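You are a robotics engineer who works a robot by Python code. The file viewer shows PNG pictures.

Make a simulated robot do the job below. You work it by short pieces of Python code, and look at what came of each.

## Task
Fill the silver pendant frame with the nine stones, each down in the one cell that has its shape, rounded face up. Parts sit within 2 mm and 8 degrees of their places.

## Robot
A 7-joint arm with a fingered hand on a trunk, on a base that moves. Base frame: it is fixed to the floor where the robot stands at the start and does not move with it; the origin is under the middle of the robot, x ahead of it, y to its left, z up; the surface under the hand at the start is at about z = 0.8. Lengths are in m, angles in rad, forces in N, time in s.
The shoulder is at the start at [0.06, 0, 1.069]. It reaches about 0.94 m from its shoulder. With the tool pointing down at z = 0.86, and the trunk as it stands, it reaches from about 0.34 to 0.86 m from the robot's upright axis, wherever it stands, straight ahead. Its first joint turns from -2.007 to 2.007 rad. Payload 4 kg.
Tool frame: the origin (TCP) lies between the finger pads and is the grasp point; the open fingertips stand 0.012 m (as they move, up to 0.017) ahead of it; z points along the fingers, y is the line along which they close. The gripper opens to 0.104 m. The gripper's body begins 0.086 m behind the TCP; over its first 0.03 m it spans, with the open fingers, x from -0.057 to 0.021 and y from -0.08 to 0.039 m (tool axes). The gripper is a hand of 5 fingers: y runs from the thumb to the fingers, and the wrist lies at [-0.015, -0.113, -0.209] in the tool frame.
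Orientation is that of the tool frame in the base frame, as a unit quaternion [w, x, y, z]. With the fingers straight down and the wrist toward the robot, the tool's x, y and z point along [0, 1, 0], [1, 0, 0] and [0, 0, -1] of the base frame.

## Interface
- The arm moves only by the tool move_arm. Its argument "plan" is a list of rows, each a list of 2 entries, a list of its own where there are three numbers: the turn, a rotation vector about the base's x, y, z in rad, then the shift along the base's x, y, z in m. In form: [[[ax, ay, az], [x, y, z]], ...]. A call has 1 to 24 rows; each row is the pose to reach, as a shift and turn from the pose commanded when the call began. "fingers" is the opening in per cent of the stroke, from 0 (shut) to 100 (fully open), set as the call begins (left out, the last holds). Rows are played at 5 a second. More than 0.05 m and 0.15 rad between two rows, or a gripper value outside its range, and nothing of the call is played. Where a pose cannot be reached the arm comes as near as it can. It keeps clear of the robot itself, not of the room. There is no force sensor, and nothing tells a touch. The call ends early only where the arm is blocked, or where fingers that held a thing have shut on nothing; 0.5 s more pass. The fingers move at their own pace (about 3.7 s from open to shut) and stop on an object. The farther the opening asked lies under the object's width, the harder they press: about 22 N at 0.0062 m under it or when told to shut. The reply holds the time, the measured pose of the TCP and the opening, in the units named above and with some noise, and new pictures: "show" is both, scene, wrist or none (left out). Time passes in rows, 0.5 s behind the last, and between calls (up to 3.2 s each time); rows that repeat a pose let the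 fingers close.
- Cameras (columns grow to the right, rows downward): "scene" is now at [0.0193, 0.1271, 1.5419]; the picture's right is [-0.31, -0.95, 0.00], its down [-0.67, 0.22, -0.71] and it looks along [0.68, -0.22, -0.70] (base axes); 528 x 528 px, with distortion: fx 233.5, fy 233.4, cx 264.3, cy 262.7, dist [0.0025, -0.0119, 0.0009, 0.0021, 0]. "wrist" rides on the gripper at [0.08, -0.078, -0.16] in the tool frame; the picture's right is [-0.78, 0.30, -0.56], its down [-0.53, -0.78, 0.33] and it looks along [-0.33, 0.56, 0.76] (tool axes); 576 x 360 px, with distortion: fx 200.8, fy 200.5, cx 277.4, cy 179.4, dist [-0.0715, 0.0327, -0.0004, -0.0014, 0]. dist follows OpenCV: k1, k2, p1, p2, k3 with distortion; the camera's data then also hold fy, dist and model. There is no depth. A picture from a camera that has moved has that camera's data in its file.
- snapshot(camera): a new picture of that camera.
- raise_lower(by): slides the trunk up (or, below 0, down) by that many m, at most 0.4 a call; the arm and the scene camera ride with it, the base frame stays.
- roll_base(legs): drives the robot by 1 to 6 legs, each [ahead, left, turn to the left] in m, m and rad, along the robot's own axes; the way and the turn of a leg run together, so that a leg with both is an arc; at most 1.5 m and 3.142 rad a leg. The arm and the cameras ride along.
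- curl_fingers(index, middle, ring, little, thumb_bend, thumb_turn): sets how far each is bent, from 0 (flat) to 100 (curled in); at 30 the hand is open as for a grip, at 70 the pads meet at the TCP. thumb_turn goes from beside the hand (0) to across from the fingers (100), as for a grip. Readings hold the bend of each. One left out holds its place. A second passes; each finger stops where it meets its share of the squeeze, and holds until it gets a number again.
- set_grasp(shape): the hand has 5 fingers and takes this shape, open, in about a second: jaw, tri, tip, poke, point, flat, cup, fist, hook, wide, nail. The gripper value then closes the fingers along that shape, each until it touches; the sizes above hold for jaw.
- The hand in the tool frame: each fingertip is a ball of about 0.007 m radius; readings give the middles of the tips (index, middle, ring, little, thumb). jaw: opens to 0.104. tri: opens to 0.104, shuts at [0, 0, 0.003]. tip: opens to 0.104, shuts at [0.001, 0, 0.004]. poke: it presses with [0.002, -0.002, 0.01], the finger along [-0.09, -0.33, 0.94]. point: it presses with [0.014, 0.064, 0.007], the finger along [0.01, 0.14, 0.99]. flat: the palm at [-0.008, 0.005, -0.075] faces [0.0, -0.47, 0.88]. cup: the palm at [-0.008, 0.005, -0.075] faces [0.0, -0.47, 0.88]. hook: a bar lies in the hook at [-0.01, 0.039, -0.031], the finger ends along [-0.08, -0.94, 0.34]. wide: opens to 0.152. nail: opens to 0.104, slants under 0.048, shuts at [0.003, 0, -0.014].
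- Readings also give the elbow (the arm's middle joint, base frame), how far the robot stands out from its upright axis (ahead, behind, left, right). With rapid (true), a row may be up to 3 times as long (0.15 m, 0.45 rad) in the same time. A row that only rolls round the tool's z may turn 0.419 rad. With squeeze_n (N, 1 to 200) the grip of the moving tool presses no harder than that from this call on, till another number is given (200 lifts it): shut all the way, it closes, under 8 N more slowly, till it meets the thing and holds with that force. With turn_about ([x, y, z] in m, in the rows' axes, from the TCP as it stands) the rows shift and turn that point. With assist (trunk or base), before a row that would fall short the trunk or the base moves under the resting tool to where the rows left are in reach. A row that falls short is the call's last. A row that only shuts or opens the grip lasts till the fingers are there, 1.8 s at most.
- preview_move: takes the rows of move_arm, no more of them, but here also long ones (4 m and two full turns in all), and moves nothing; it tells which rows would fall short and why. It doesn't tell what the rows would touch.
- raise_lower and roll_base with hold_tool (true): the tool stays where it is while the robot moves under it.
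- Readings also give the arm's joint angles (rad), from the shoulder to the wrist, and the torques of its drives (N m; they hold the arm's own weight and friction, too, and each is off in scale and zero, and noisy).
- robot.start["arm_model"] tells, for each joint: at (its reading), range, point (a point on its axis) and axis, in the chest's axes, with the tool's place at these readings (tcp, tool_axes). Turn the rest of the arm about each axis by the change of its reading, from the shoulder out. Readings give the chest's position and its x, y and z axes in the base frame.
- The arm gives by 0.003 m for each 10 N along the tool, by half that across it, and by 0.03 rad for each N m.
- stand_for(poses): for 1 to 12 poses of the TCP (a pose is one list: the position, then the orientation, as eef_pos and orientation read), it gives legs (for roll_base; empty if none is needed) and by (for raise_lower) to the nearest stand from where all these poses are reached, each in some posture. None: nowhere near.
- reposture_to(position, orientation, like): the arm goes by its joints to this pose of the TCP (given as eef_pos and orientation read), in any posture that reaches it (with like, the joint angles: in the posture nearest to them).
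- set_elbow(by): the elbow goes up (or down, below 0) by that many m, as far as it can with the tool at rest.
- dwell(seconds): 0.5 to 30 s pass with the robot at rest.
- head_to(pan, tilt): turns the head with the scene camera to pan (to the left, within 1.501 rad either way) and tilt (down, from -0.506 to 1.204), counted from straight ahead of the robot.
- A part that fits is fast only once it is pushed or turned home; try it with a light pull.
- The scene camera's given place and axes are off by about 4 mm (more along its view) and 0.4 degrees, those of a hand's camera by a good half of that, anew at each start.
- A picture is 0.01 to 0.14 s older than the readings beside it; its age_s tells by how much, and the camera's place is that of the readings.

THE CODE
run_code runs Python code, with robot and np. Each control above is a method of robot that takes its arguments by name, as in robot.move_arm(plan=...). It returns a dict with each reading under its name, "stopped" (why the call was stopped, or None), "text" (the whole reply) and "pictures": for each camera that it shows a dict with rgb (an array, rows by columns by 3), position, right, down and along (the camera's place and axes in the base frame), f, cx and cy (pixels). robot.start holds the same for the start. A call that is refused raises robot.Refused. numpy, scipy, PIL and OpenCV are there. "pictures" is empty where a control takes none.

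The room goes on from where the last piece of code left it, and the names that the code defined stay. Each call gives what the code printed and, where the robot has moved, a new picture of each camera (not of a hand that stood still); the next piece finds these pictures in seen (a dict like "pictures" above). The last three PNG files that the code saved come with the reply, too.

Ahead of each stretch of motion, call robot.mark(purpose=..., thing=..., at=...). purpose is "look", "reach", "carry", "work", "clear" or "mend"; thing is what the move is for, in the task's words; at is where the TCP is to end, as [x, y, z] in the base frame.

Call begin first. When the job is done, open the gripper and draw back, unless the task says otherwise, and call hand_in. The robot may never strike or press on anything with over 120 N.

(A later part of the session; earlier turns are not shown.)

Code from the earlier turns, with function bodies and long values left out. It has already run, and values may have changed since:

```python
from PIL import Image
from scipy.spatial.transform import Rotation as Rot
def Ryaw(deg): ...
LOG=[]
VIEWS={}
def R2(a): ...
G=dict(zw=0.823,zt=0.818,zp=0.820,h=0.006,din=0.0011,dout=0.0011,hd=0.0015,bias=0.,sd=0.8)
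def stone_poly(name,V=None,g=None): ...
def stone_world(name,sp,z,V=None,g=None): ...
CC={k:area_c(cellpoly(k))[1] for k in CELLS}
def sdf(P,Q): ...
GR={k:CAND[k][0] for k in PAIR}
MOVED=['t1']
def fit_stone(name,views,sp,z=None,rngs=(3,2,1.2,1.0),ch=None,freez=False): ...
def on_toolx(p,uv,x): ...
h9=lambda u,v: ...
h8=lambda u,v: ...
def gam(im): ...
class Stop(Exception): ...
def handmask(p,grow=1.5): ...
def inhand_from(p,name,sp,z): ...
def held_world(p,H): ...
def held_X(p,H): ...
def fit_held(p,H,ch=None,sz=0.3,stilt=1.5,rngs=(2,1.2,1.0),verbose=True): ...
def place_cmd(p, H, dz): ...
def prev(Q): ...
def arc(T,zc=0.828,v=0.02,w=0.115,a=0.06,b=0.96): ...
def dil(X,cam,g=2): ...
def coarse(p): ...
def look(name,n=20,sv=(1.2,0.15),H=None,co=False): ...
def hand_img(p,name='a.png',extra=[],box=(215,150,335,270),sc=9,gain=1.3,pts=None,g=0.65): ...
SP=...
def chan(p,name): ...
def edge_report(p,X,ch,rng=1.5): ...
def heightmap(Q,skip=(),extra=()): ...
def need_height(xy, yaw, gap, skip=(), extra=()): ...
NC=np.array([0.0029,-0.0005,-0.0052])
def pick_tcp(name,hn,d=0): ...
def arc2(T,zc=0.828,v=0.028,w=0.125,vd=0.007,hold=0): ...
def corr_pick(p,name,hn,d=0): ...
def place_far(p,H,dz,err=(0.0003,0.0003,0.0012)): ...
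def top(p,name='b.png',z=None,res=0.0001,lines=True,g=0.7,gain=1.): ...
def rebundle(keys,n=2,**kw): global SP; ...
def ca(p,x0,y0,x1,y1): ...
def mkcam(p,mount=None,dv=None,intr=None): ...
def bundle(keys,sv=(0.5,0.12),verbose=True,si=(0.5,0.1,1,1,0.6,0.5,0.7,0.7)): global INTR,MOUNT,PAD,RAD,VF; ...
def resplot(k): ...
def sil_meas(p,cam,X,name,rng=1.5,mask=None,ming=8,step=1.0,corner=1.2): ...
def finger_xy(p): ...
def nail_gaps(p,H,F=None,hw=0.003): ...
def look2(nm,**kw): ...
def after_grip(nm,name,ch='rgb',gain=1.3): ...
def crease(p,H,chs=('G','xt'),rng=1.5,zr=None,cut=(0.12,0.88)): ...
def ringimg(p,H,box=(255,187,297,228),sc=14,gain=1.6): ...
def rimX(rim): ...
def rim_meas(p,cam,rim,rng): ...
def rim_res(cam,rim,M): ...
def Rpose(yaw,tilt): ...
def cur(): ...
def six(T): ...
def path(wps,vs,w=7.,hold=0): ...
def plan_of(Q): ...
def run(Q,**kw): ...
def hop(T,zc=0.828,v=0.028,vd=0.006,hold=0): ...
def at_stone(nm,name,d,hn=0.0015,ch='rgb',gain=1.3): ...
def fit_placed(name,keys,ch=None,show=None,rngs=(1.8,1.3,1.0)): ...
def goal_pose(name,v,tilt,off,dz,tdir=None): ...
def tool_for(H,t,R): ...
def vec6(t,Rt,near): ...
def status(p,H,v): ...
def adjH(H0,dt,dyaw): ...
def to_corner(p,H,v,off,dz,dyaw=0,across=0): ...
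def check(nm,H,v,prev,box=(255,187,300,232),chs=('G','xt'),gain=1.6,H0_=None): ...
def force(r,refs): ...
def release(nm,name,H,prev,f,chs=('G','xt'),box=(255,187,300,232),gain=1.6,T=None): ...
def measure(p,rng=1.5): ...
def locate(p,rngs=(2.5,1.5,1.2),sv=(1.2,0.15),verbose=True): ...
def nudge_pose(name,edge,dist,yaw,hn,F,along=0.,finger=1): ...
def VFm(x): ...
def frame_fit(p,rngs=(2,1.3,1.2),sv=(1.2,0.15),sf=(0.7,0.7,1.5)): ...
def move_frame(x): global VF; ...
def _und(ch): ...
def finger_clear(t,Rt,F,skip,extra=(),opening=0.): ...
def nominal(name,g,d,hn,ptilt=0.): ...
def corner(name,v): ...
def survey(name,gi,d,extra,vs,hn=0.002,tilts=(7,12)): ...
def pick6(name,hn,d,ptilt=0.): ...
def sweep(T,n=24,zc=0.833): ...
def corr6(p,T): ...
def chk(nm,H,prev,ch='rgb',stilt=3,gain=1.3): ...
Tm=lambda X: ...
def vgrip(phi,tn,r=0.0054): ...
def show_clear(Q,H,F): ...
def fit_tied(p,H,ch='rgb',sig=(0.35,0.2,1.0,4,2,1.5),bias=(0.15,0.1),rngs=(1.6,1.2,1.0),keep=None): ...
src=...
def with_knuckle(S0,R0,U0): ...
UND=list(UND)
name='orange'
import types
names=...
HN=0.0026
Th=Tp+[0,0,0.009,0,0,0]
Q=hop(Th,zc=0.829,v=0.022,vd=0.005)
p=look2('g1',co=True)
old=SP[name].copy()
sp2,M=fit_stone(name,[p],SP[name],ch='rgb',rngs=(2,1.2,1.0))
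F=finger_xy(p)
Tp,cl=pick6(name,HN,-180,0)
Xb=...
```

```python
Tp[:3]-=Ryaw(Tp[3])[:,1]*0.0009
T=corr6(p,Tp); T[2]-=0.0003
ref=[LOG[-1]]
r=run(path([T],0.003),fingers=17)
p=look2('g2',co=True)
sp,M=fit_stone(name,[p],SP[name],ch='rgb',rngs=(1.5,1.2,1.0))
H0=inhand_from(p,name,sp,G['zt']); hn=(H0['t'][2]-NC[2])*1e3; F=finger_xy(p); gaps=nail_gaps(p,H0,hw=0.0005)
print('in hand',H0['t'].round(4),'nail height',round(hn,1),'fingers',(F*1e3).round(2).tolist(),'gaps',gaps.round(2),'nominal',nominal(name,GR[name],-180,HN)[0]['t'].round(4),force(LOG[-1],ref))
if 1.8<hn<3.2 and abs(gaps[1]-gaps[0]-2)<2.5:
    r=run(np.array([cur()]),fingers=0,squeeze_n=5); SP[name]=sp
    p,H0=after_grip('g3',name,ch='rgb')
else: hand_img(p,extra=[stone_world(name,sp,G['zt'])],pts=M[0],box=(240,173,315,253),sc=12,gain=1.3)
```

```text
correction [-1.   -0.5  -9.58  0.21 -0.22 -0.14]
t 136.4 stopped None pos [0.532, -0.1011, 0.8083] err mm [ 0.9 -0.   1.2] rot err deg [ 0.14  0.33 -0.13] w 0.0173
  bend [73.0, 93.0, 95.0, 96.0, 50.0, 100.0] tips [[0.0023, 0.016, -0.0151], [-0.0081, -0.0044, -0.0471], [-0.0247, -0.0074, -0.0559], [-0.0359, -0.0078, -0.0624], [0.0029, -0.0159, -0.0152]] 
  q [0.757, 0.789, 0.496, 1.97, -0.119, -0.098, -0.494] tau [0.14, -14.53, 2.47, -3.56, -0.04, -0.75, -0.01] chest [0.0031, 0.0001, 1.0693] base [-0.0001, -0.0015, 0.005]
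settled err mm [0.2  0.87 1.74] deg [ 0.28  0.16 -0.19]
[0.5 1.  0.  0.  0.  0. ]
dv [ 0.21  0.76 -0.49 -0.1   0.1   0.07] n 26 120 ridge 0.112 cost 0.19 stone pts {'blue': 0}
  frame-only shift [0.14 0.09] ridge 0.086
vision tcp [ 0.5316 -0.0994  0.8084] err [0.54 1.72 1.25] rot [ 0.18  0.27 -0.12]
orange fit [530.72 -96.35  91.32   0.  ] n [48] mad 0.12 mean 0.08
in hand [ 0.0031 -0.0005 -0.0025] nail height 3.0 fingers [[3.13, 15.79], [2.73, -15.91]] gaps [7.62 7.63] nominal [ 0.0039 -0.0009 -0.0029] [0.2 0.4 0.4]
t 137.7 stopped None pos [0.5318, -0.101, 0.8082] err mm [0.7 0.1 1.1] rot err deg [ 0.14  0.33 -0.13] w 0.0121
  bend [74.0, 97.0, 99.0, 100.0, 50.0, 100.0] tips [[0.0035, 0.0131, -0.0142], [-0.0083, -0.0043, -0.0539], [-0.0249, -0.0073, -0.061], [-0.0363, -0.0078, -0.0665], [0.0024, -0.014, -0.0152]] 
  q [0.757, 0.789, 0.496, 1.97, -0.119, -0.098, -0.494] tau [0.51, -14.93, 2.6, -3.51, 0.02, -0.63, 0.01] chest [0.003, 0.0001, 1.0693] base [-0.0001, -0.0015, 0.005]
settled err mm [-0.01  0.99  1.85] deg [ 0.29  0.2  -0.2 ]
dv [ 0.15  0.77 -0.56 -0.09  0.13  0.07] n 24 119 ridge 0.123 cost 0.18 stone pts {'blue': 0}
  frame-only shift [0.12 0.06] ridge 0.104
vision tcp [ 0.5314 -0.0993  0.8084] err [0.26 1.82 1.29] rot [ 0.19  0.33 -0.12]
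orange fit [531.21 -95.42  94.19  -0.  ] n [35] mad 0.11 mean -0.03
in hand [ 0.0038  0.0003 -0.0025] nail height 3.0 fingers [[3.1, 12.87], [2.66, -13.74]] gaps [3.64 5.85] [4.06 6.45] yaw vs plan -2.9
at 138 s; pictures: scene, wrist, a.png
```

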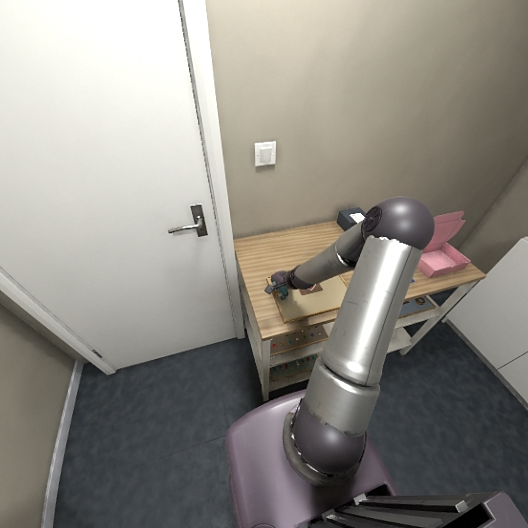

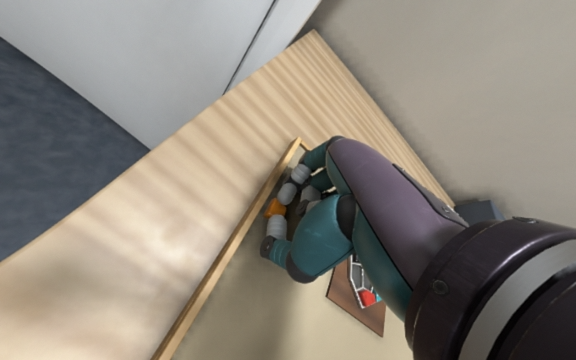

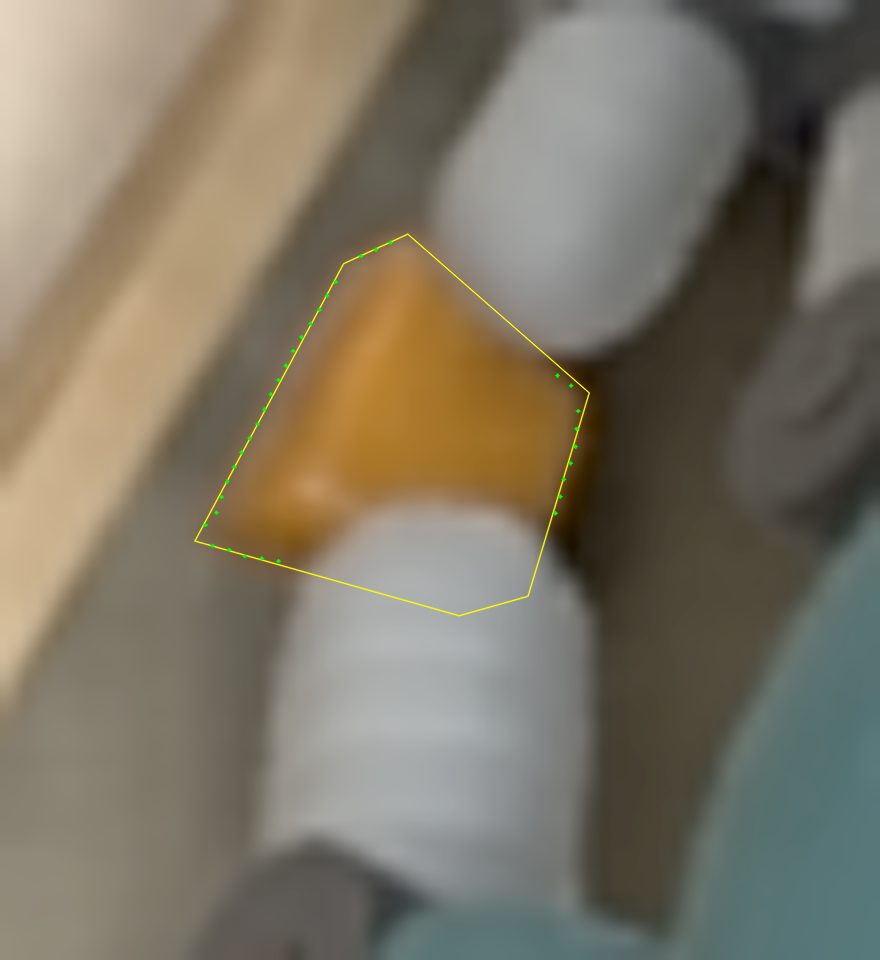

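```python
v='t'; tilt=11; td=66; P=stone_poly(name); F0=finger_xy(p)
Tg=vec6(*tool_for(H0,*goal_pose(name,v,tilt,0.001,0.0035,tdir=td)),-84)
robot.mark(purpose='carry',thing='orange stone',at=Tg[:3].tolist())
r=run(path([cur()+[0,0,0.013,0,0,0]],0.004))
p=look2('g4',H=H0,co=True); F=finger_xy(p); print((F*1e3).round(2).tolist())
def tie(H0,F0,F):
    d=(F-F0)*1e3; return adjH(H0,(d[:,0].mean(),d[:,1].mean(),0),np.degrees((d[1,0]-d[0,0])/((F[0,1]-F[1,1])*1e3)))
H1=fit_tied(p,tie(H0,F0,F),sig=(1,0.2,1.0,3,3,1.5),bias=(0.05,0.1)); print(nail_gaps(p,H1,hw=0.0005).round(2))
box=(255,188,297,230)
Image.fromarray(np.hstack([ringimg(VIEWS['g3'],H0,box=box,gain=1.4),ringimg(p,H0,box=box,gain=1.4),hand_img(p,'a.png',extra=[held_X(p,H1)],pts=H1['M'],box=box,sc=14,gain=1.4)])).save('a.png')
```

```text
t 138.9 stopped None pos [0.5312, -0.1015, 0.8205] err mm [ 0.1 -0.4  0.4] rot err deg [ 0.14  0.33 -0.13] w 0.012
  bend [74.0, 100.0, 100.0, 100.0, 50.0, 100.0] tips [[0.0035, 0.0131, -0.0142], [-0.0069, -0.0023, -0.0577], [-0.0249, -0.0048, -0.0639], [-0.0368, -0.0062, -0.0691], [0.0017, -0.0139, -0.016]] 
  q [0.77, 0.756, 0.511, 1.976, -0.115, -0.072, -0.487] tau [0.76, -15.18, 2.87, -4.02, 0.08, -0.61, 0.08] chest [0.003, 0.0001, 1.0693] base [-0.0001, -0.0015, 0.005]
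settled err mm [-1.42  1.62  0.58] deg [ 0.25  0.14 -0.17]
[2. 0. 0. 0. 0. 0.]
dv [ 1.21 -0.41 -0.16  0.07  0.09  0.04] n 33 126 ridge 0.061 cost 0.12 stone pts {'blue': 0}
  frame-only shift [0.09 0.03] ridge 0.054
vision tcp [ 0.531  -0.0998  0.8205] err [-0.12  1.24  0.43] rot [ 0.32  0.23 -0.13]
[[3.26, 12.61], [2.55, -13.3]]
tied fit [ 0.45  0.01  0.5  -1.27  1.71  1.96 -0.01] sd [0.22 0.18 0.45 2.44 2.58 0.94 0.08] n 35 mad 0.09
[3.73 6.26]
at 139 s; pictures: scene, wrist, a.png
```

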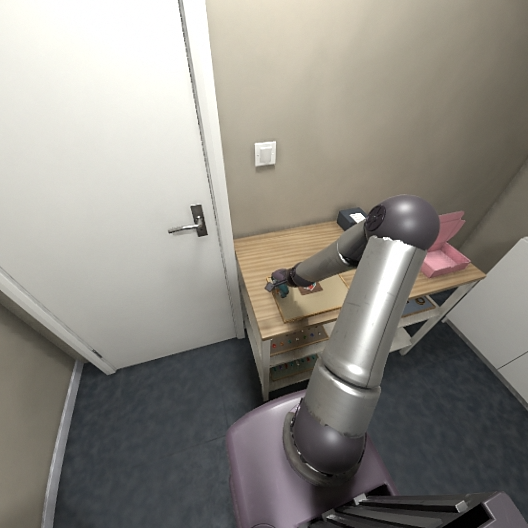

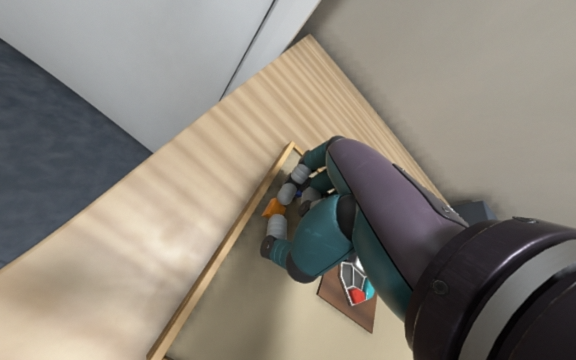

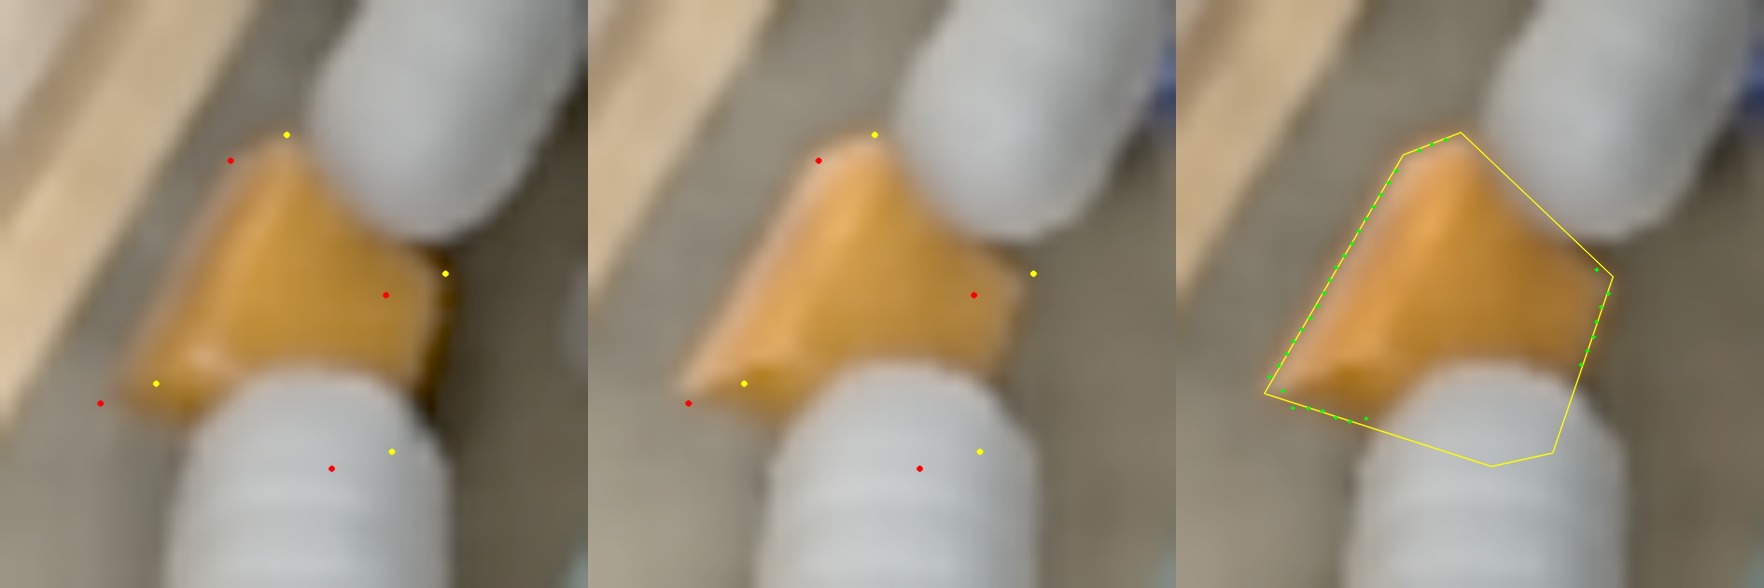

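```python
H=H1; F1=F
Tg=vec6(*tool_for(H,*goal_pose(name,v,tilt,0.0012,0.0045,tdir=td)),-84)-[0.0005,0,0.0005,0,0,0]; print(Tg)
robot.mark(purpose='carry',thing='orange stone',at=Tg[:3].tolist())
c=cur(); A=c+0.2*(Tg-c); A[2]=0.825; Mid=c+0.65*(Tg-c); Mid[2]=0.830; B=c+0.985*(Tg-c); B[2]=Tg[2]+0.006
Q=path([A,Mid,B,Tg],[0.015,0.02,0.015,0.004],w=7.5)
o_=show_clear(Q,H,F); assert o_[:-2].min()>5
r=run(Q)
p=look2('g5',H=H,co=True); F=finger_xy(p); print((F*1e3).round(2).tolist()); status(p,H,v); frame_fit(p)
H2=fit_tied(p,tie(H1,F1,F),sig=(1.5,0.2,1.0,3,4,1.5),bias=(0.1,0.1),rngs=(2,1.3,1.0)); print(nail_gaps(p,H2,hw=0.0005).round(2)); status(p,H2,v)
Image.fromarray(np.hstack([ringimg(VIEWS['g4'],H,box=box,gain=1.4),ringimg(p,H,box=box,gain=1.4),hand_img(p,'a.png',extra=[held_X(p,H2)],pts=H2['M'],box=box,sc=14,gain=1.4)])).save('a.png')
```

```text
[  0.5259288   -0.23088625   0.82154464 -85.72355114  -8.56355845
   6.05628681]
16 [[13.1 17.5 19.4 20.4 21.4 22.3 23.1 23.7 16.9 16.1 17.5 18.2 17.5 15.2
  11.6  8.1]
 [15.8 18.  19.6 20.7 21.6 22.4 23.1 23.5 23.6 22.4 21.6 16.8 17.  17.1
  11.7  8.5]
 [12.  14.3 15.9 16.8 17.7 18.4 18.9 19.3 19.3 19.  14.9 12.  15.6 12.4
   7.2  6.2]]
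t 143.3 stopped None pos [0.5264, -0.2297, 0.8214] err mm [ 0.5  1.2 -0.1] rot err deg [ 0.15  0.26 -0.39] w 0.0119
  bend [74.0, 100.0, 100.0, 100.0, 50.0, 100.0] tips [[0.0035, 0.0131, -0.0142], [-0.0069, -0.0023, -0.0577], [-0.0249, -0.0048, -0.0639], [-0.0368, -0.0062, -0.0691], [0.0017, -0.0139, -0.016]] 
  q [-0.604, 1.463, -1.309, 1.646, 0.817, 0.726, 0.82] tau [0.79, -15.98, -8.09, -0.89, -0.44, -0.6, 0.04] chest [0.0011, 0.0022, 1.0689] base [-0.0001, -0.0015, 0.005]
settled err mm [ 0.25 -0.3  -0.49] deg [-0.04  0.22 -0.32]
[-0.5  1.   0.   0.   0.   0. ]
dv [ 0.07  1.79  0.18  0.32 -0.4   0.15] n 21 264 ridge 0.046 cost 0.3 stone pts {'blue': 49}
  frame-only shift [-0.    0.05] ridge 0.041
vision tcp [ 0.5262 -0.2293  0.8212] err [ 0.31  1.54 -0.31] rot [ 0.28 -0.18 -0.17]
[[3.54, 12.62], [2.62, -13.04]]
corner off: xyz [-0.91  0.57  3.78] along -0.12 across 1.07 turn -0.17 base z {'v': 5.9, 'w': 8.0, 's': 7.2, 't': 3.8}
frame shift at pin mm, turn deg [ 0.02 -0.02  0.14] dv [ 0.08  1.77  0.18  0.32 -0.4   0.17] n 21 ridge 0.032 cost 0.29
tied fit [0.92 0.06 0.17 0.4  4.77 0.84 0.  ] sd [0.22 0.19 0.47 2.41 3.17 0.97 0.08] n 34 mad 0.19
[3.7 6.4]
corner off: xyz [0.54 0.52 4.28] along 0.74 across -0.1 turn -0.3 base z {'v': 4.9, 'w': 6.9, 's': 7.3, 't': 4.3}
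at 143 s; pictures: scene, wrist, a.png
```

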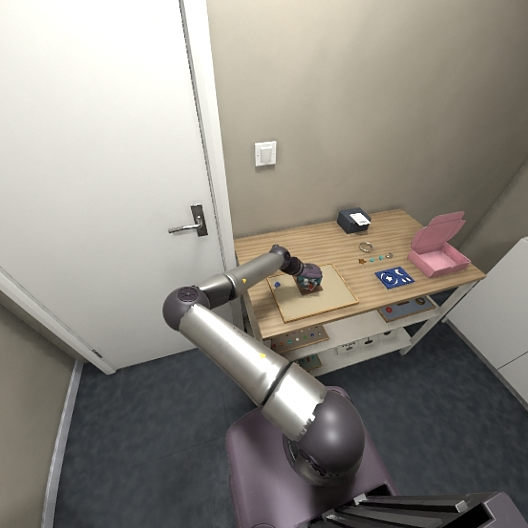

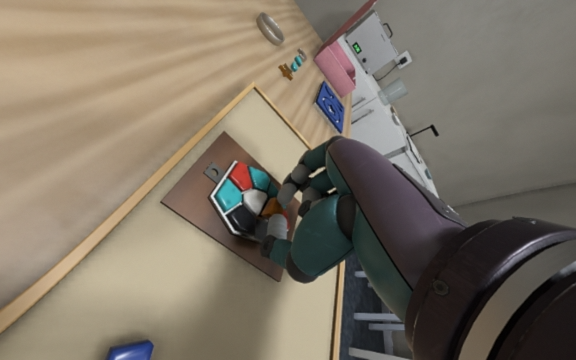

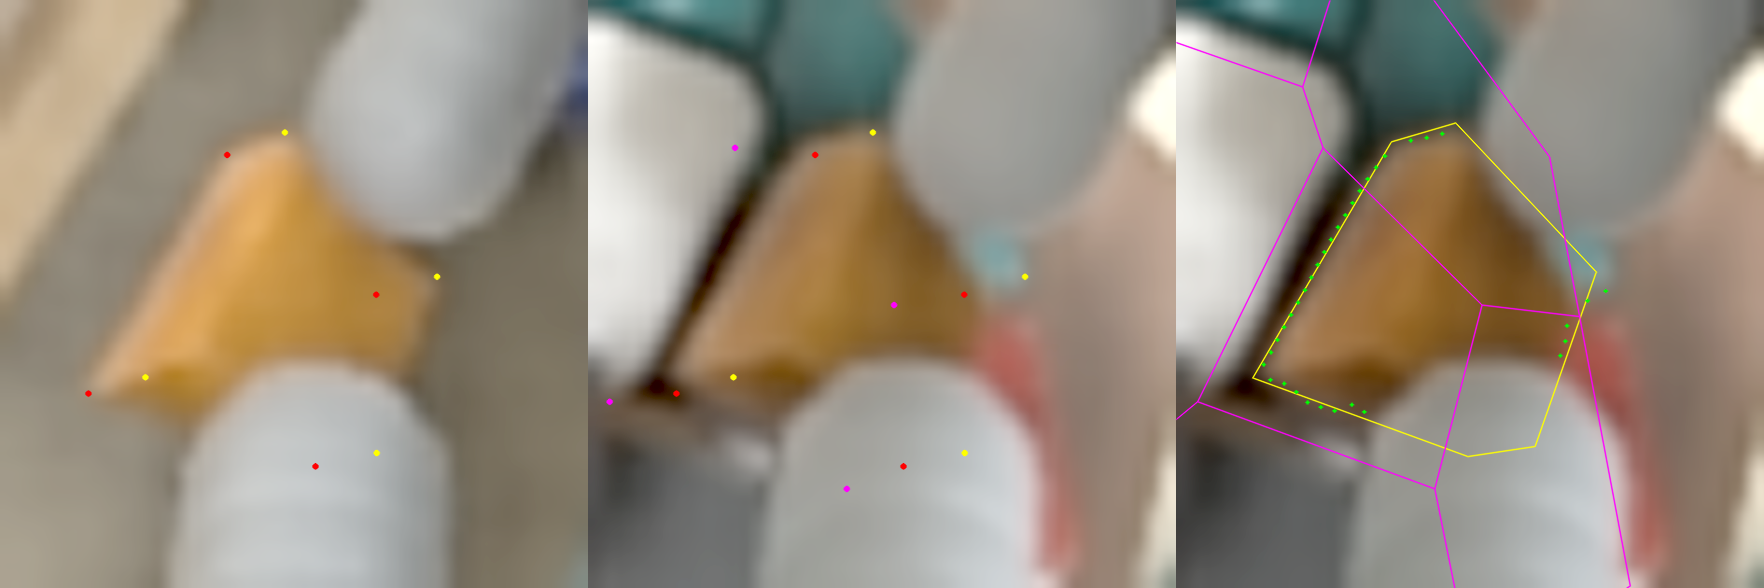

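```python
ims=[]; Hs_=[]; src=src.replace("[9.3,10.5]","RT"); RT=[8.6,10.0]; exec(src)
for ch,x0,b_ in (('rgb',[1,0,0.5,0,18,0],0.1),('rgb',[0.5,0,1,0,28,0],0.1),('xorange',[1,0,0.5,0,22,0],-0.3)):
    Hx=fit_tied(p,tie(H1,F1,F),ch=ch,sig=(1.0,0.2,1.2,4,30,2.5),bias=(b_,0.1),rngs=(1.6,1.2,1.0,1.0),x0=x0); Hs_.append(Hx)
    print(nail_gaps(p,Hx,hw=0.0005).round(2)); status(p,Hx,v); edge_report(p,held_X(p,Hx),ch)
    ims.append(hand_img(p,'a.png',extra=[held_X(p,Hx)],pts=Hx['M'],box=box,sc=14,gain=1.8))
Image.fromarray(np.hstack(ims)).save('a.png')
Image.fromarray(np.hstack([ringimg(p,h,box=box,gain=2.2) for h in Hs_])).save('b.png')
```

```text
tied fit [ 7.600e-01 -1.000e-02  1.140e+00  3.300e+00  1.555e+01  1.830e+00
  6.000e-02] sd [0.22 0.19 0.43 2.53 2.93 1.06 0.09] n 38 mad 0.12
[3.77 6.29]
corner off: xyz [0.88 0.69 5.47] along 1.09 across -0.25 turn -0.9 base z {'v': 2.7, 'w': 4.1, 's': 7.0, 't': 5.5}
rgb n-19: k=11 off=-0.07 ang=-5.0 sd=0.48 | n-117: k=9 off=0.07 ang=-0.6 sd=0.58 | n151: k=17 off=0.08 ang=-0.1 sd=0.10 | n35: k=12 off=-0.12 ang=-2.9 sd=0.29
tied fit [ 7.600e-01 -1.000e-02  1.140e+00  3.330e+00  1.551e+01  1.830e+00
  6.000e-02] sd [0.22 0.19 0.43 2.53 2.93 1.05 0.09] n 38 mad 0.11
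[3.77 6.29]
corner off: xyz [0.87 0.69 5.47] along 1.08 across -0.25 turn -0.91 base z {'v': 2.7, 'w': 4.1, 's': 7.0, 't': 5.5}
rgb n-19: k=11 off=-0.07 ang=-5.0 sd=0.48 | n-117: k=9 off=0.07 ang=-0.6 sd=0.58 | n151: k=17 off=0.08 ang=-0.1 sd=0.10 | n35: k=12 off=-0.12 ang=-3.0 sd=0.29
tied fit [ 1.12 -0.02  0.95 -0.8  15.45  1.04 -0.28] sd [0.23 0.19 0.44 2.83 3.67 1.24 0.09] n 34 mad 0.17
[3.83 6.42]
corner off: xyz [1.14 0.65 4.93] along 1.22 across -0.48 turn 0.16 base z {'v': 2.5, 'w': 4.8, 's': 7.8, 't': 4.9}
xorange n-114: k=8 off=-0.21 ang=-2.5 sd=0.11 | n149: k=18 off=-0.30 ang=-0.7 sd=0.23 | n36: k=12 off=-0.60 ang=3.5 sd=0.20
at 143 s; pictures: a.png, b.png
```

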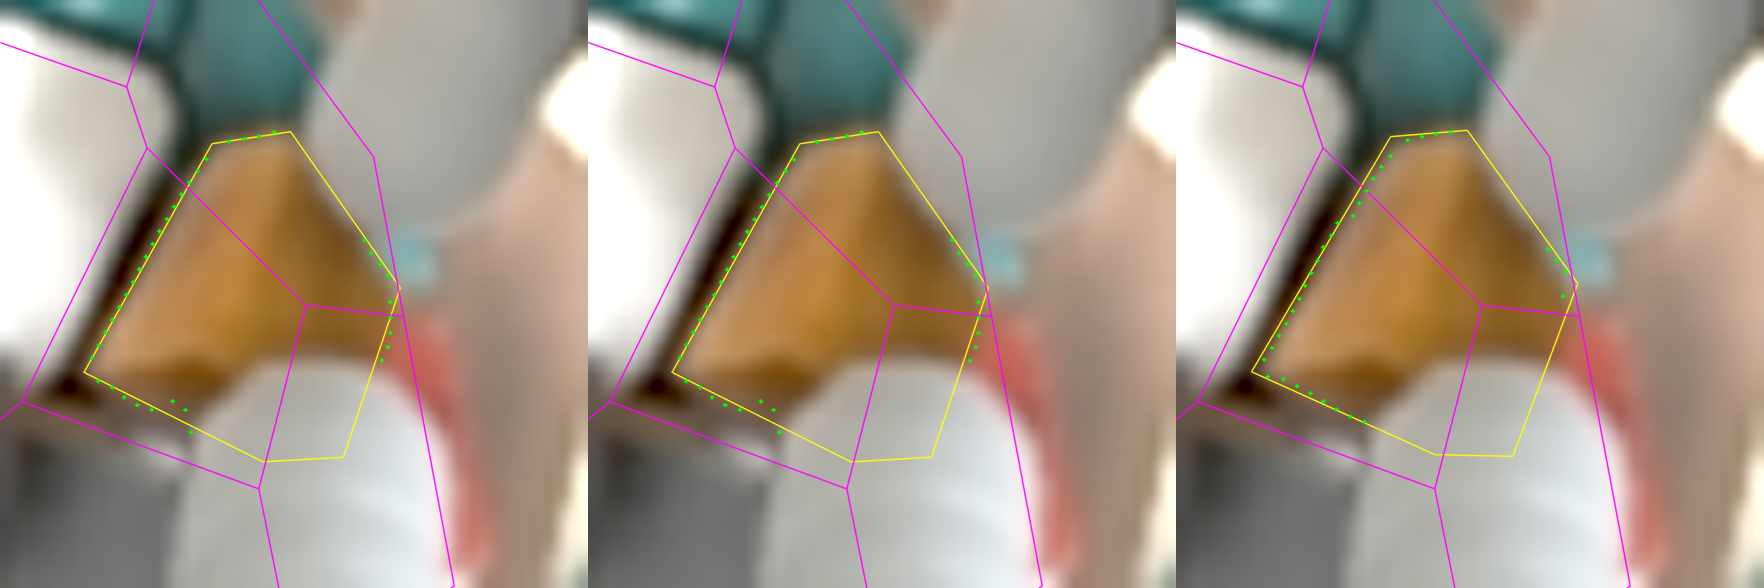

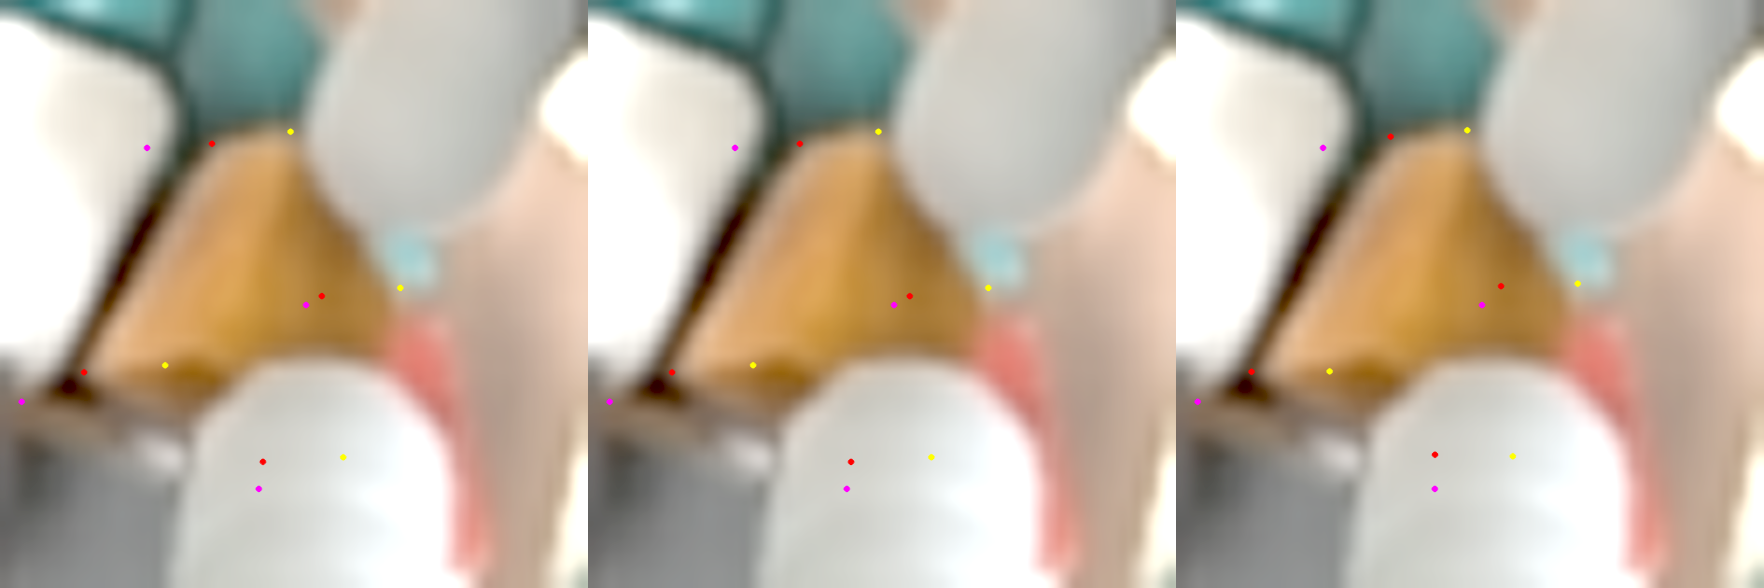

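```python
H=dict(Hs_[0]); H['t']=(2*Hs_[0]['t']+Hs_[2]['t'])/3; H['R']=Rot.from_matrix([Hs_[0]['R'],Hs_[1]['R'],Hs_[2]['R']]).mean().as_matrix(); v='v'; F2=F
T1=to_corner(p,H,v,1.1e-3,-0.0010); T2=to_corner(p,H,v,-0.7e-3,-0.0022)
cam=mkcam(p)
for t_ in (T1,T2):
    tt=cam['t']+(t_-cur())[:3]; Xb=(np.c_[P,np.zeros(4)]@H['R'].T+H['t'])@cam['Rt'].T+tt
    print(finger_clear(tt,cam['Rt'],F,[name]),finger_clear(tt,cam['Rt'],F,[name],(),0.003),((Xb-np.c_[P+CC['G'],np.full(4,G['zw'])])*1e3).round(1).tolist())
print(corner(name,v))
hand_img(p,box=(200,150,310,260),sc=9,gain=1.4);
```

```text
corner off: xyz [1.17 0.69 2.67] along -0.57 across -1.23 turn -0.55 base z {'v': 2.7, 'w': 4.3, 's': 7.3, 't': 5.3}
step [-0.27 -1.31 -3.67  0.    0.    0.  ]
corner off: xyz [1.17 0.69 2.67] along -0.57 across -1.23 turn -0.55 base z {'v': 2.7, 'w': 4.3, 's': 7.3, 't': 5.3}
step [-1.75 -0.29 -4.87  0.    0.    0.  ]
[4.1, 4.6] [3.3, 6.5] [[0.9, -0.6, -1.0], [0.6, -0.5, 0.7], [0.3, -0.5, 3.6], [0.7, -0.6, 1.6]]
[3.2, 3.4] [2.5, 5.1] [[-0.6, 0.4, -2.2], [-0.9, 0.5, -0.5], [-1.2, 0.5, 2.4], [-0.8, 0.4, 0.4]]
(array([-0.00875661,  0.00530116]), array([-0.82216648,  0.56924712]))
at 143 s; pictures: a.png
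```

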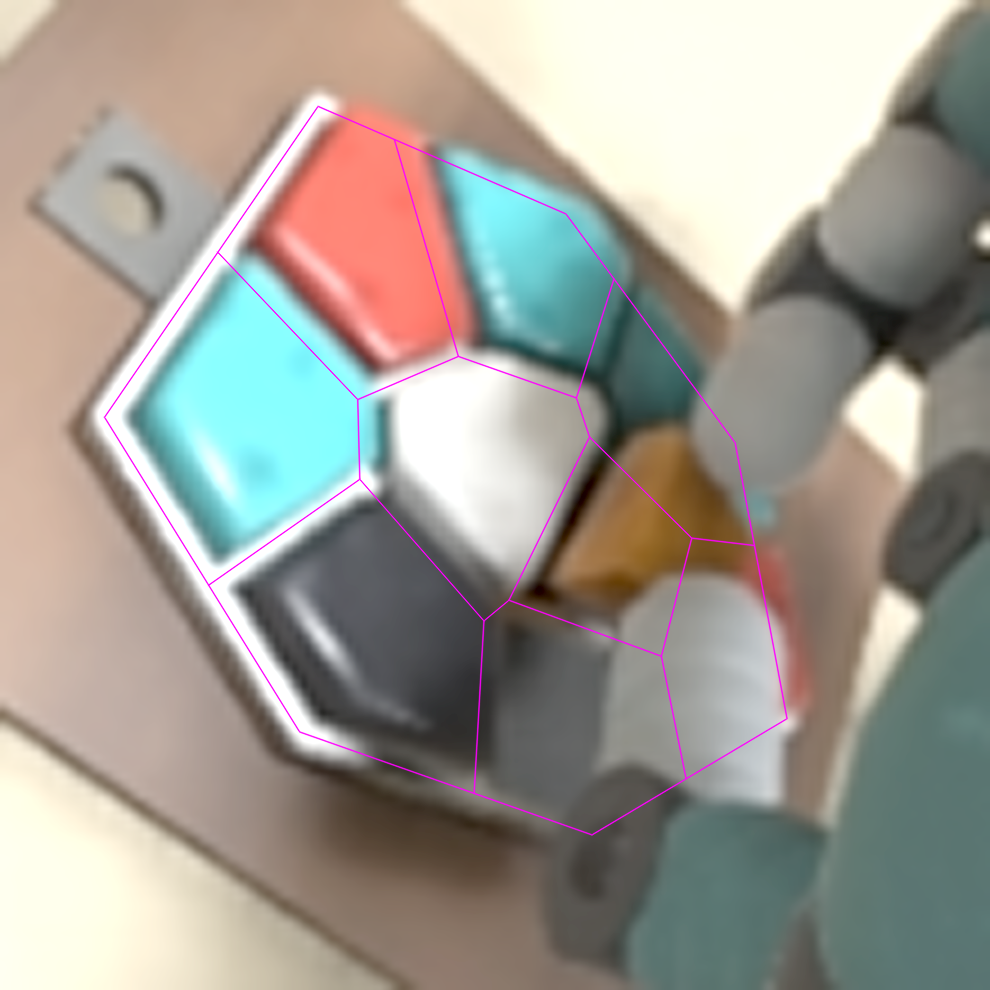

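```python
c=cur(); T0=T1.copy(); T0[2]+=0.002
Q=path([T0,T1,T2],0.0012,w=2.5); print(((Q-c)*[1e3,1e3,1e3,1,1,1]).round(2)[:,:3].tolist())
robot.mark(purpose='carry',thing='orange stone',at=T2[:3].tolist())
ref=[LOG[-1]]
r=run(Q)
def chk2(nm,H,prev,ch='rgb',gain=1.8):
    p=look2(nm,H=H,co=True); F=finger_xy(p); print((F*1e3).round(2).tolist()); status(p,H,v); frame_fit(p); print(force(LOG[-1],ref))
    for k in(prev,nm): edge_report(VIEWS[k],held_X(VIEWS[k],H),ch)
    cam=mkcam(p); print(finger_clear(cam['t'],cam['Rt'],F,[H['name']]),finger_clear(cam['t'],cam['Rt'],F,[H['name']],(),0.003))
    Image.fromarray(np.hstack([ringimg(VIEWS[k],H,box=box,gain=gain,sc=14) for k in(prev,nm)])).save('a.png'); return p,F
p,F=chk2('g6',H,'g5')
```

```text
[[-0.13, -0.64, -0.58], [-0.27, -1.31, -1.64], [-0.27, -1.31, -2.72], [-0.27, -1.31, -3.72], [-1.04, -0.78, -4.49], [-1.75, -0.29, -4.87]]
t 144.9 stopped None pos [0.5256, -0.2317, 0.8167] err mm [ 1.4 -0.5  0. ] rot err deg [ 0.04  0.26 -0.38] w 0.0119
  bend [74.0, 100.0, 100.0, 100.0, 50.0, 100.0] tips [[0.0035, 0.0131, -0.0142], [-0.0069, -0.0023, -0.0577], [-0.0249, -0.0048, -0.0639], [-0.0368, -0.0062, -0.0691], [0.0017, -0.0139, -0.016]] 
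  q [-0.602, 1.468, -1.3, 1.649, 0.82, 0.716, 0.822] tau [0.24, -16.3, -7.93, -0.23, -0.37, -0.51, 0.0] chest [0.0011, 0.0022, 1.0689] base [-0.0001, -0.0015, 0.005]
settled err mm [0.83 0.02 0.08] deg [ 0.06  0.08 -0.31]
[-0.5  0.   0.   0.   0.   0. ]
dv [ 0.07  0.75  0.03  0.26 -0.2   0.18] n 25 269 ridge 0.073 cost 0.3 stone pts {'blue': 47}
  frame-only shift [ 0.04 -0.16] ridge 0.032
vision tcp [ 0.5251 -0.2306  0.8168] err [0.94 0.6  0.1 ] rot [ 0.32 -0.12 -0.14]
[[3.48, 12.42], [2.57, -12.97]]
corner off: xyz [ 0.05 -0.54 -1.78] along -0.34 across 0.42 turn -0.52 base z {'v': -1.8, 'w': -0.1, 's': 2.8, 't': 0.8}
frame shift at pin mm, turn deg [-0.14  0.11 -0.18] dv [-0.01  0.81  0.03  0.24 -0.25  0.13] n 25 ridge 0.023 cost 0.26
[ 0.4 -0.8 -0.3]
rgb n-19: k=11 off=-0.00 ang=-4.0 sd=0.48 | n-116: k=9 off=0.03 ang=-0.7 sd=0.55 | n150: k=17 off=-0.03 ang=0.3 sd=0.10 | n35: k=12 off=-0.18 ang=-3.2 sd=0.30
rgb n-19: k=10 off=-0.26 ang=0.6 sd=0.51 | n-116: k=9 off=0.21 ang=1.6 sd=0.83 | n150: k=17 off=0.42 ang=-5.6 sd=0.44 | n35: k=12 off=0.08 ang=2.1 sd=0.52
[3.3, 3.8] [2.6, 5.7]
at 145 s; pictures: scene, wrist, a.png
```

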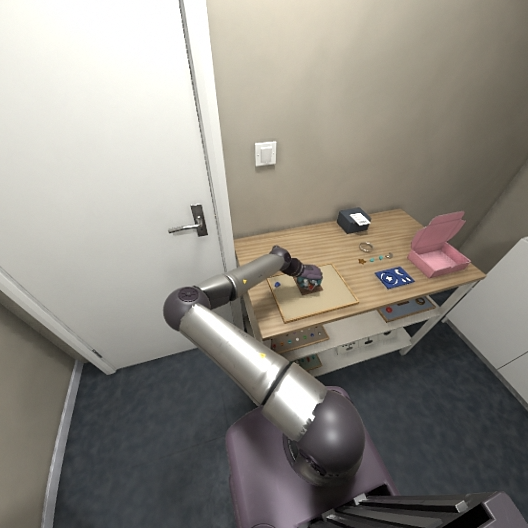

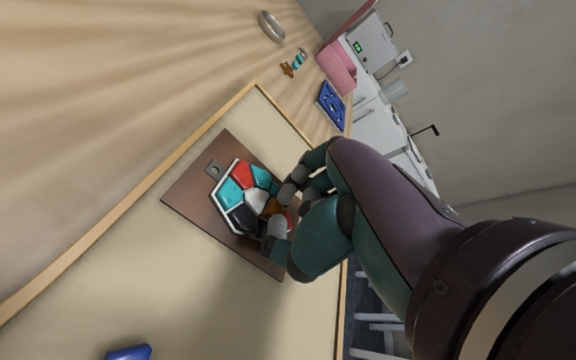

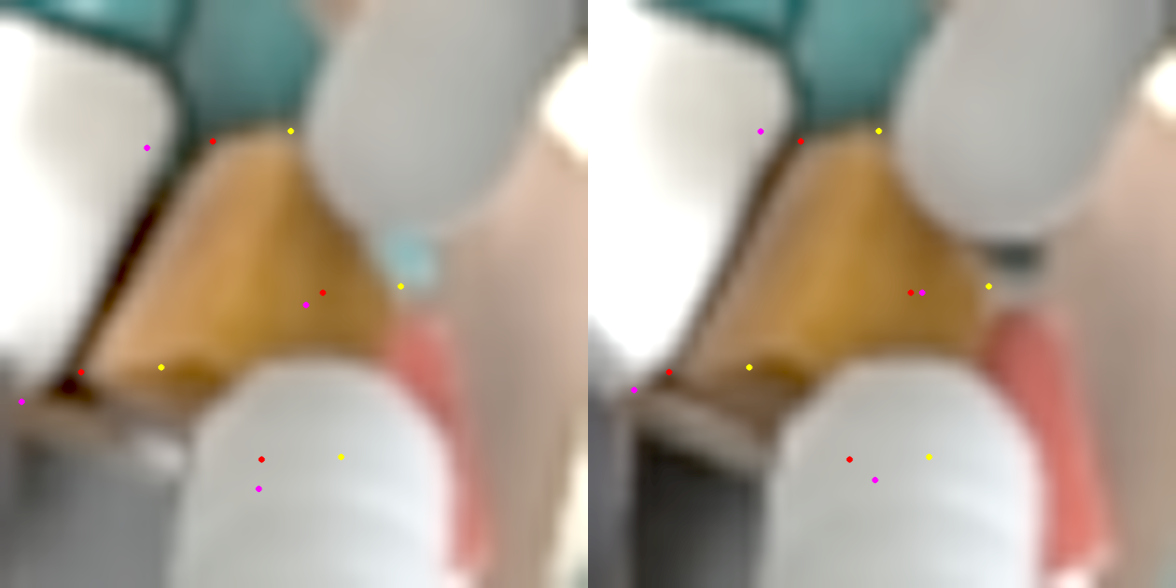

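```python
T2=to_corner(p,H,v,-0.6e-3,-0.0025,across=-0.0002)
ref=[LOG[-1]]
r=run(path([T2],0.0008))
p,F=chk2('g7',H,'g6')
```

```text
corner off: xyz [ 0.05 -0.54 -1.78] along -0.34 across 0.42 turn -0.52 base z {'v': -1.8, 'w': -0.1, 's': 2.8, 't': 0.8}
step [-0.42  1.04 -0.72  0.    0.    0.  ]
t 145.6 stopped None pos [0.523, -0.2312, 0.8164] err mm [-0.8 -1.1  0.4] rot err deg [ 0.15  0.26 -0.39] w 0.0113
  bend [74.0, 100.0, 100.0, 100.0, 50.0, 100.0] tips [[0.0035, 0.0131, -0.0142], [-0.0069, -0.0023, -0.0577], [-0.0249, -0.0048, -0.0639], [-0.0368, -0.0062, -0.0691], [0.0027, -0.0128, -0.0148]] 
  q [-0.602, 1.466, -1.299, 1.655, 0.82, 0.712, 0.82] tau [-0.32, -16.62, -7.71, -0.06, -0.39, -0.34, -0.02] chest [0.0011, 0.0023, 1.0689] base [-0.0001, -0.0015, 0.005]
settled err mm [ 0.67 -1.54 -0.38] deg [ 0.07  0.17 -0.3 ]
[-1.   0.5  0.   0.   0.   0. ]
dv [-0.73  1.2   0.17  0.05 -0.03  0.01] n 39 242 ridge 0.128 cost 0.24 stone pts {'blue': 5}
  frame-only shift [-0.03 -0.23] ridge 0.1
vision tcp [ 0.5237 -0.2307  0.8157] err [-0.09 -0.56 -0.21] rot [ 0.12  0.13 -0.29]
[[3.45, 12.53], [3.53, -12.54]]
corner off: xyz [-1.4  -0.66 -2.83] along 0.77 across 1.34 turn -0.64 base z {'v': -2.8, 'w': -1.1, 's': 1.7, 't': -0.3}
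frame shift at pin mm, turn deg [ 0.1  -0.13 -0.54] dv [-0.69  1.17  0.06 -0.01  0.06 -0.05] n 38 ridge 0.027 cost 0.14
[ 0.6 -1.2 -0.6]
rgb n-19: k=10 off=-0.26 ang=0.6 sd=0.51 | n-116: k=9 off=0.21 ang=1.6 sd=0.83 | n150: k=17 off=0.42 ang=-5.6 sd=0.44 | n35: k=12 off=0.08 ang=2.1 sd=0.52
rgb n-19: k=10 off=-0.52 ang=1.8 sd=0.36 | n-116: k=10 off=-0.10 ang=-10.0 sd=0.27 | n150: k=15 off=0.54 ang=4.2 sd=0.10 | n35: k=12 off=0.05 ang=2.4 sd=0.51
[2.2, 2.7] [1.4, 4.5]
at 146 s; pictures: scene, wrist, a.png
```

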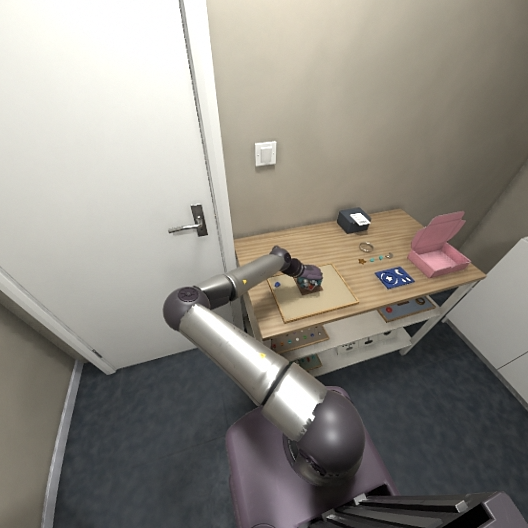

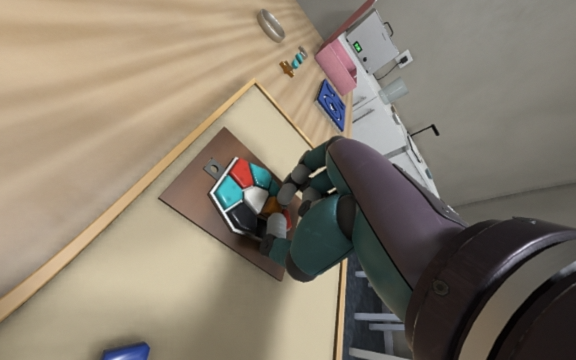

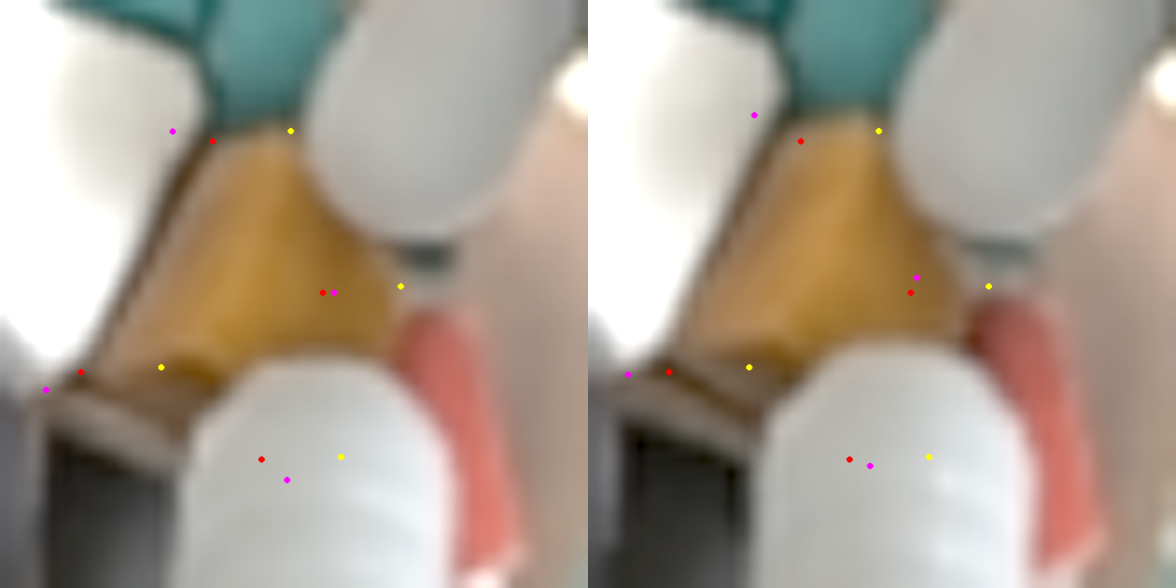

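```python
move_frame(np.array([0.05,-0.1,-0.5])); p=look2('g7',H=H,co=True); ims=[]
for ch,b_ in (('rgb',0.1),('xorange',-0.3)):
    Hx=fit_tied(p,tie(H,F2,F),ch=ch,sig=(1.0,0.2,1.0,4,10,2.5),bias=(b_,0.1),rngs=(1.6,1.2,1.0,1.0),x0=[0.5,0,0,0,3,0])
    status(p,Hx,v); t_,R_=held_world(p,Hx); print(((np.c_[P,np.zeros(4)]@R_.T+t_-np.c_[P+CC['G'],np.full(4,G['zw'])])*1e3).round(1).tolist())
    ims.append(hand_img(p,'a.png',extra=[held_X(p,Hx)],pts=Hx['M'],box=box,sc=14,gain=1.8))
Hs=inhand_from(p,name,np.r_[CC['G'],0],G['zw']-0.0028)
Image.fromarray(np.hstack(ims+[ringimg(p,Hs,box=box,gain=1.8)])).save('a.png')
```

```text
settled err mm [ 0.67 -1.54 -0.38] deg [ 0.07  0.17 -0.3 ]
[-1.  1.  0.  0.  0.  0.]
dv [-0.62  1.48  0.65  0.27 -0.22  0.16] n 39 281 ridge 0.064 cost 0.34 stone pts {'blue': 45}
  frame-only shift [ 0.07 -0.02] ridge 0.051
vision tcp [ 0.5239 -0.2302  0.8162] err [ 0.12 -0.07  0.27] rot [ 0.34 -0.06 -0.13]
tied fit [ 0.83 -0.01  0.39  3.71 -0.75  2.41  0.1 ] sd [0.21 0.18 0.41 2.59 2.56 0.9  0.08] n 37 mad 0.35
corner off: xyz [ 0.42  0.25 -2.49] along -0.2 across -0.45 turn -5.93 base z {'v': -2.5, 'w': -1.6, 's': 1.1, 't': 0.2}
[[0.4, 0.3, -2.5], [-1.0, 0.3, -1.5], [-1.5, -1.1, 1.1], [0.6, -1.4, 0.2]]
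tied fit [ 1.22  0.14 -1.07  1.42  8.94  1.39 -0.32] sd [0.23 0.19 0.44 2.37 2.24 1.04 0.1 ] n 30 mad 0.11
corner off: xyz [ 1.67 -0.09 -2.42] along -1.41 across -0.88 turn -3.87 base z {'v': -2.4, 'w': -1.2, 's': 3.8, 't': 3.0}
[[1.7, -0.1, -2.4], [0.6, -0.1, -1.2], [-0.4, -0.8, 3.8], [1.0, -1.0, 2.9]]
at 146 s; pictures: a.png
```

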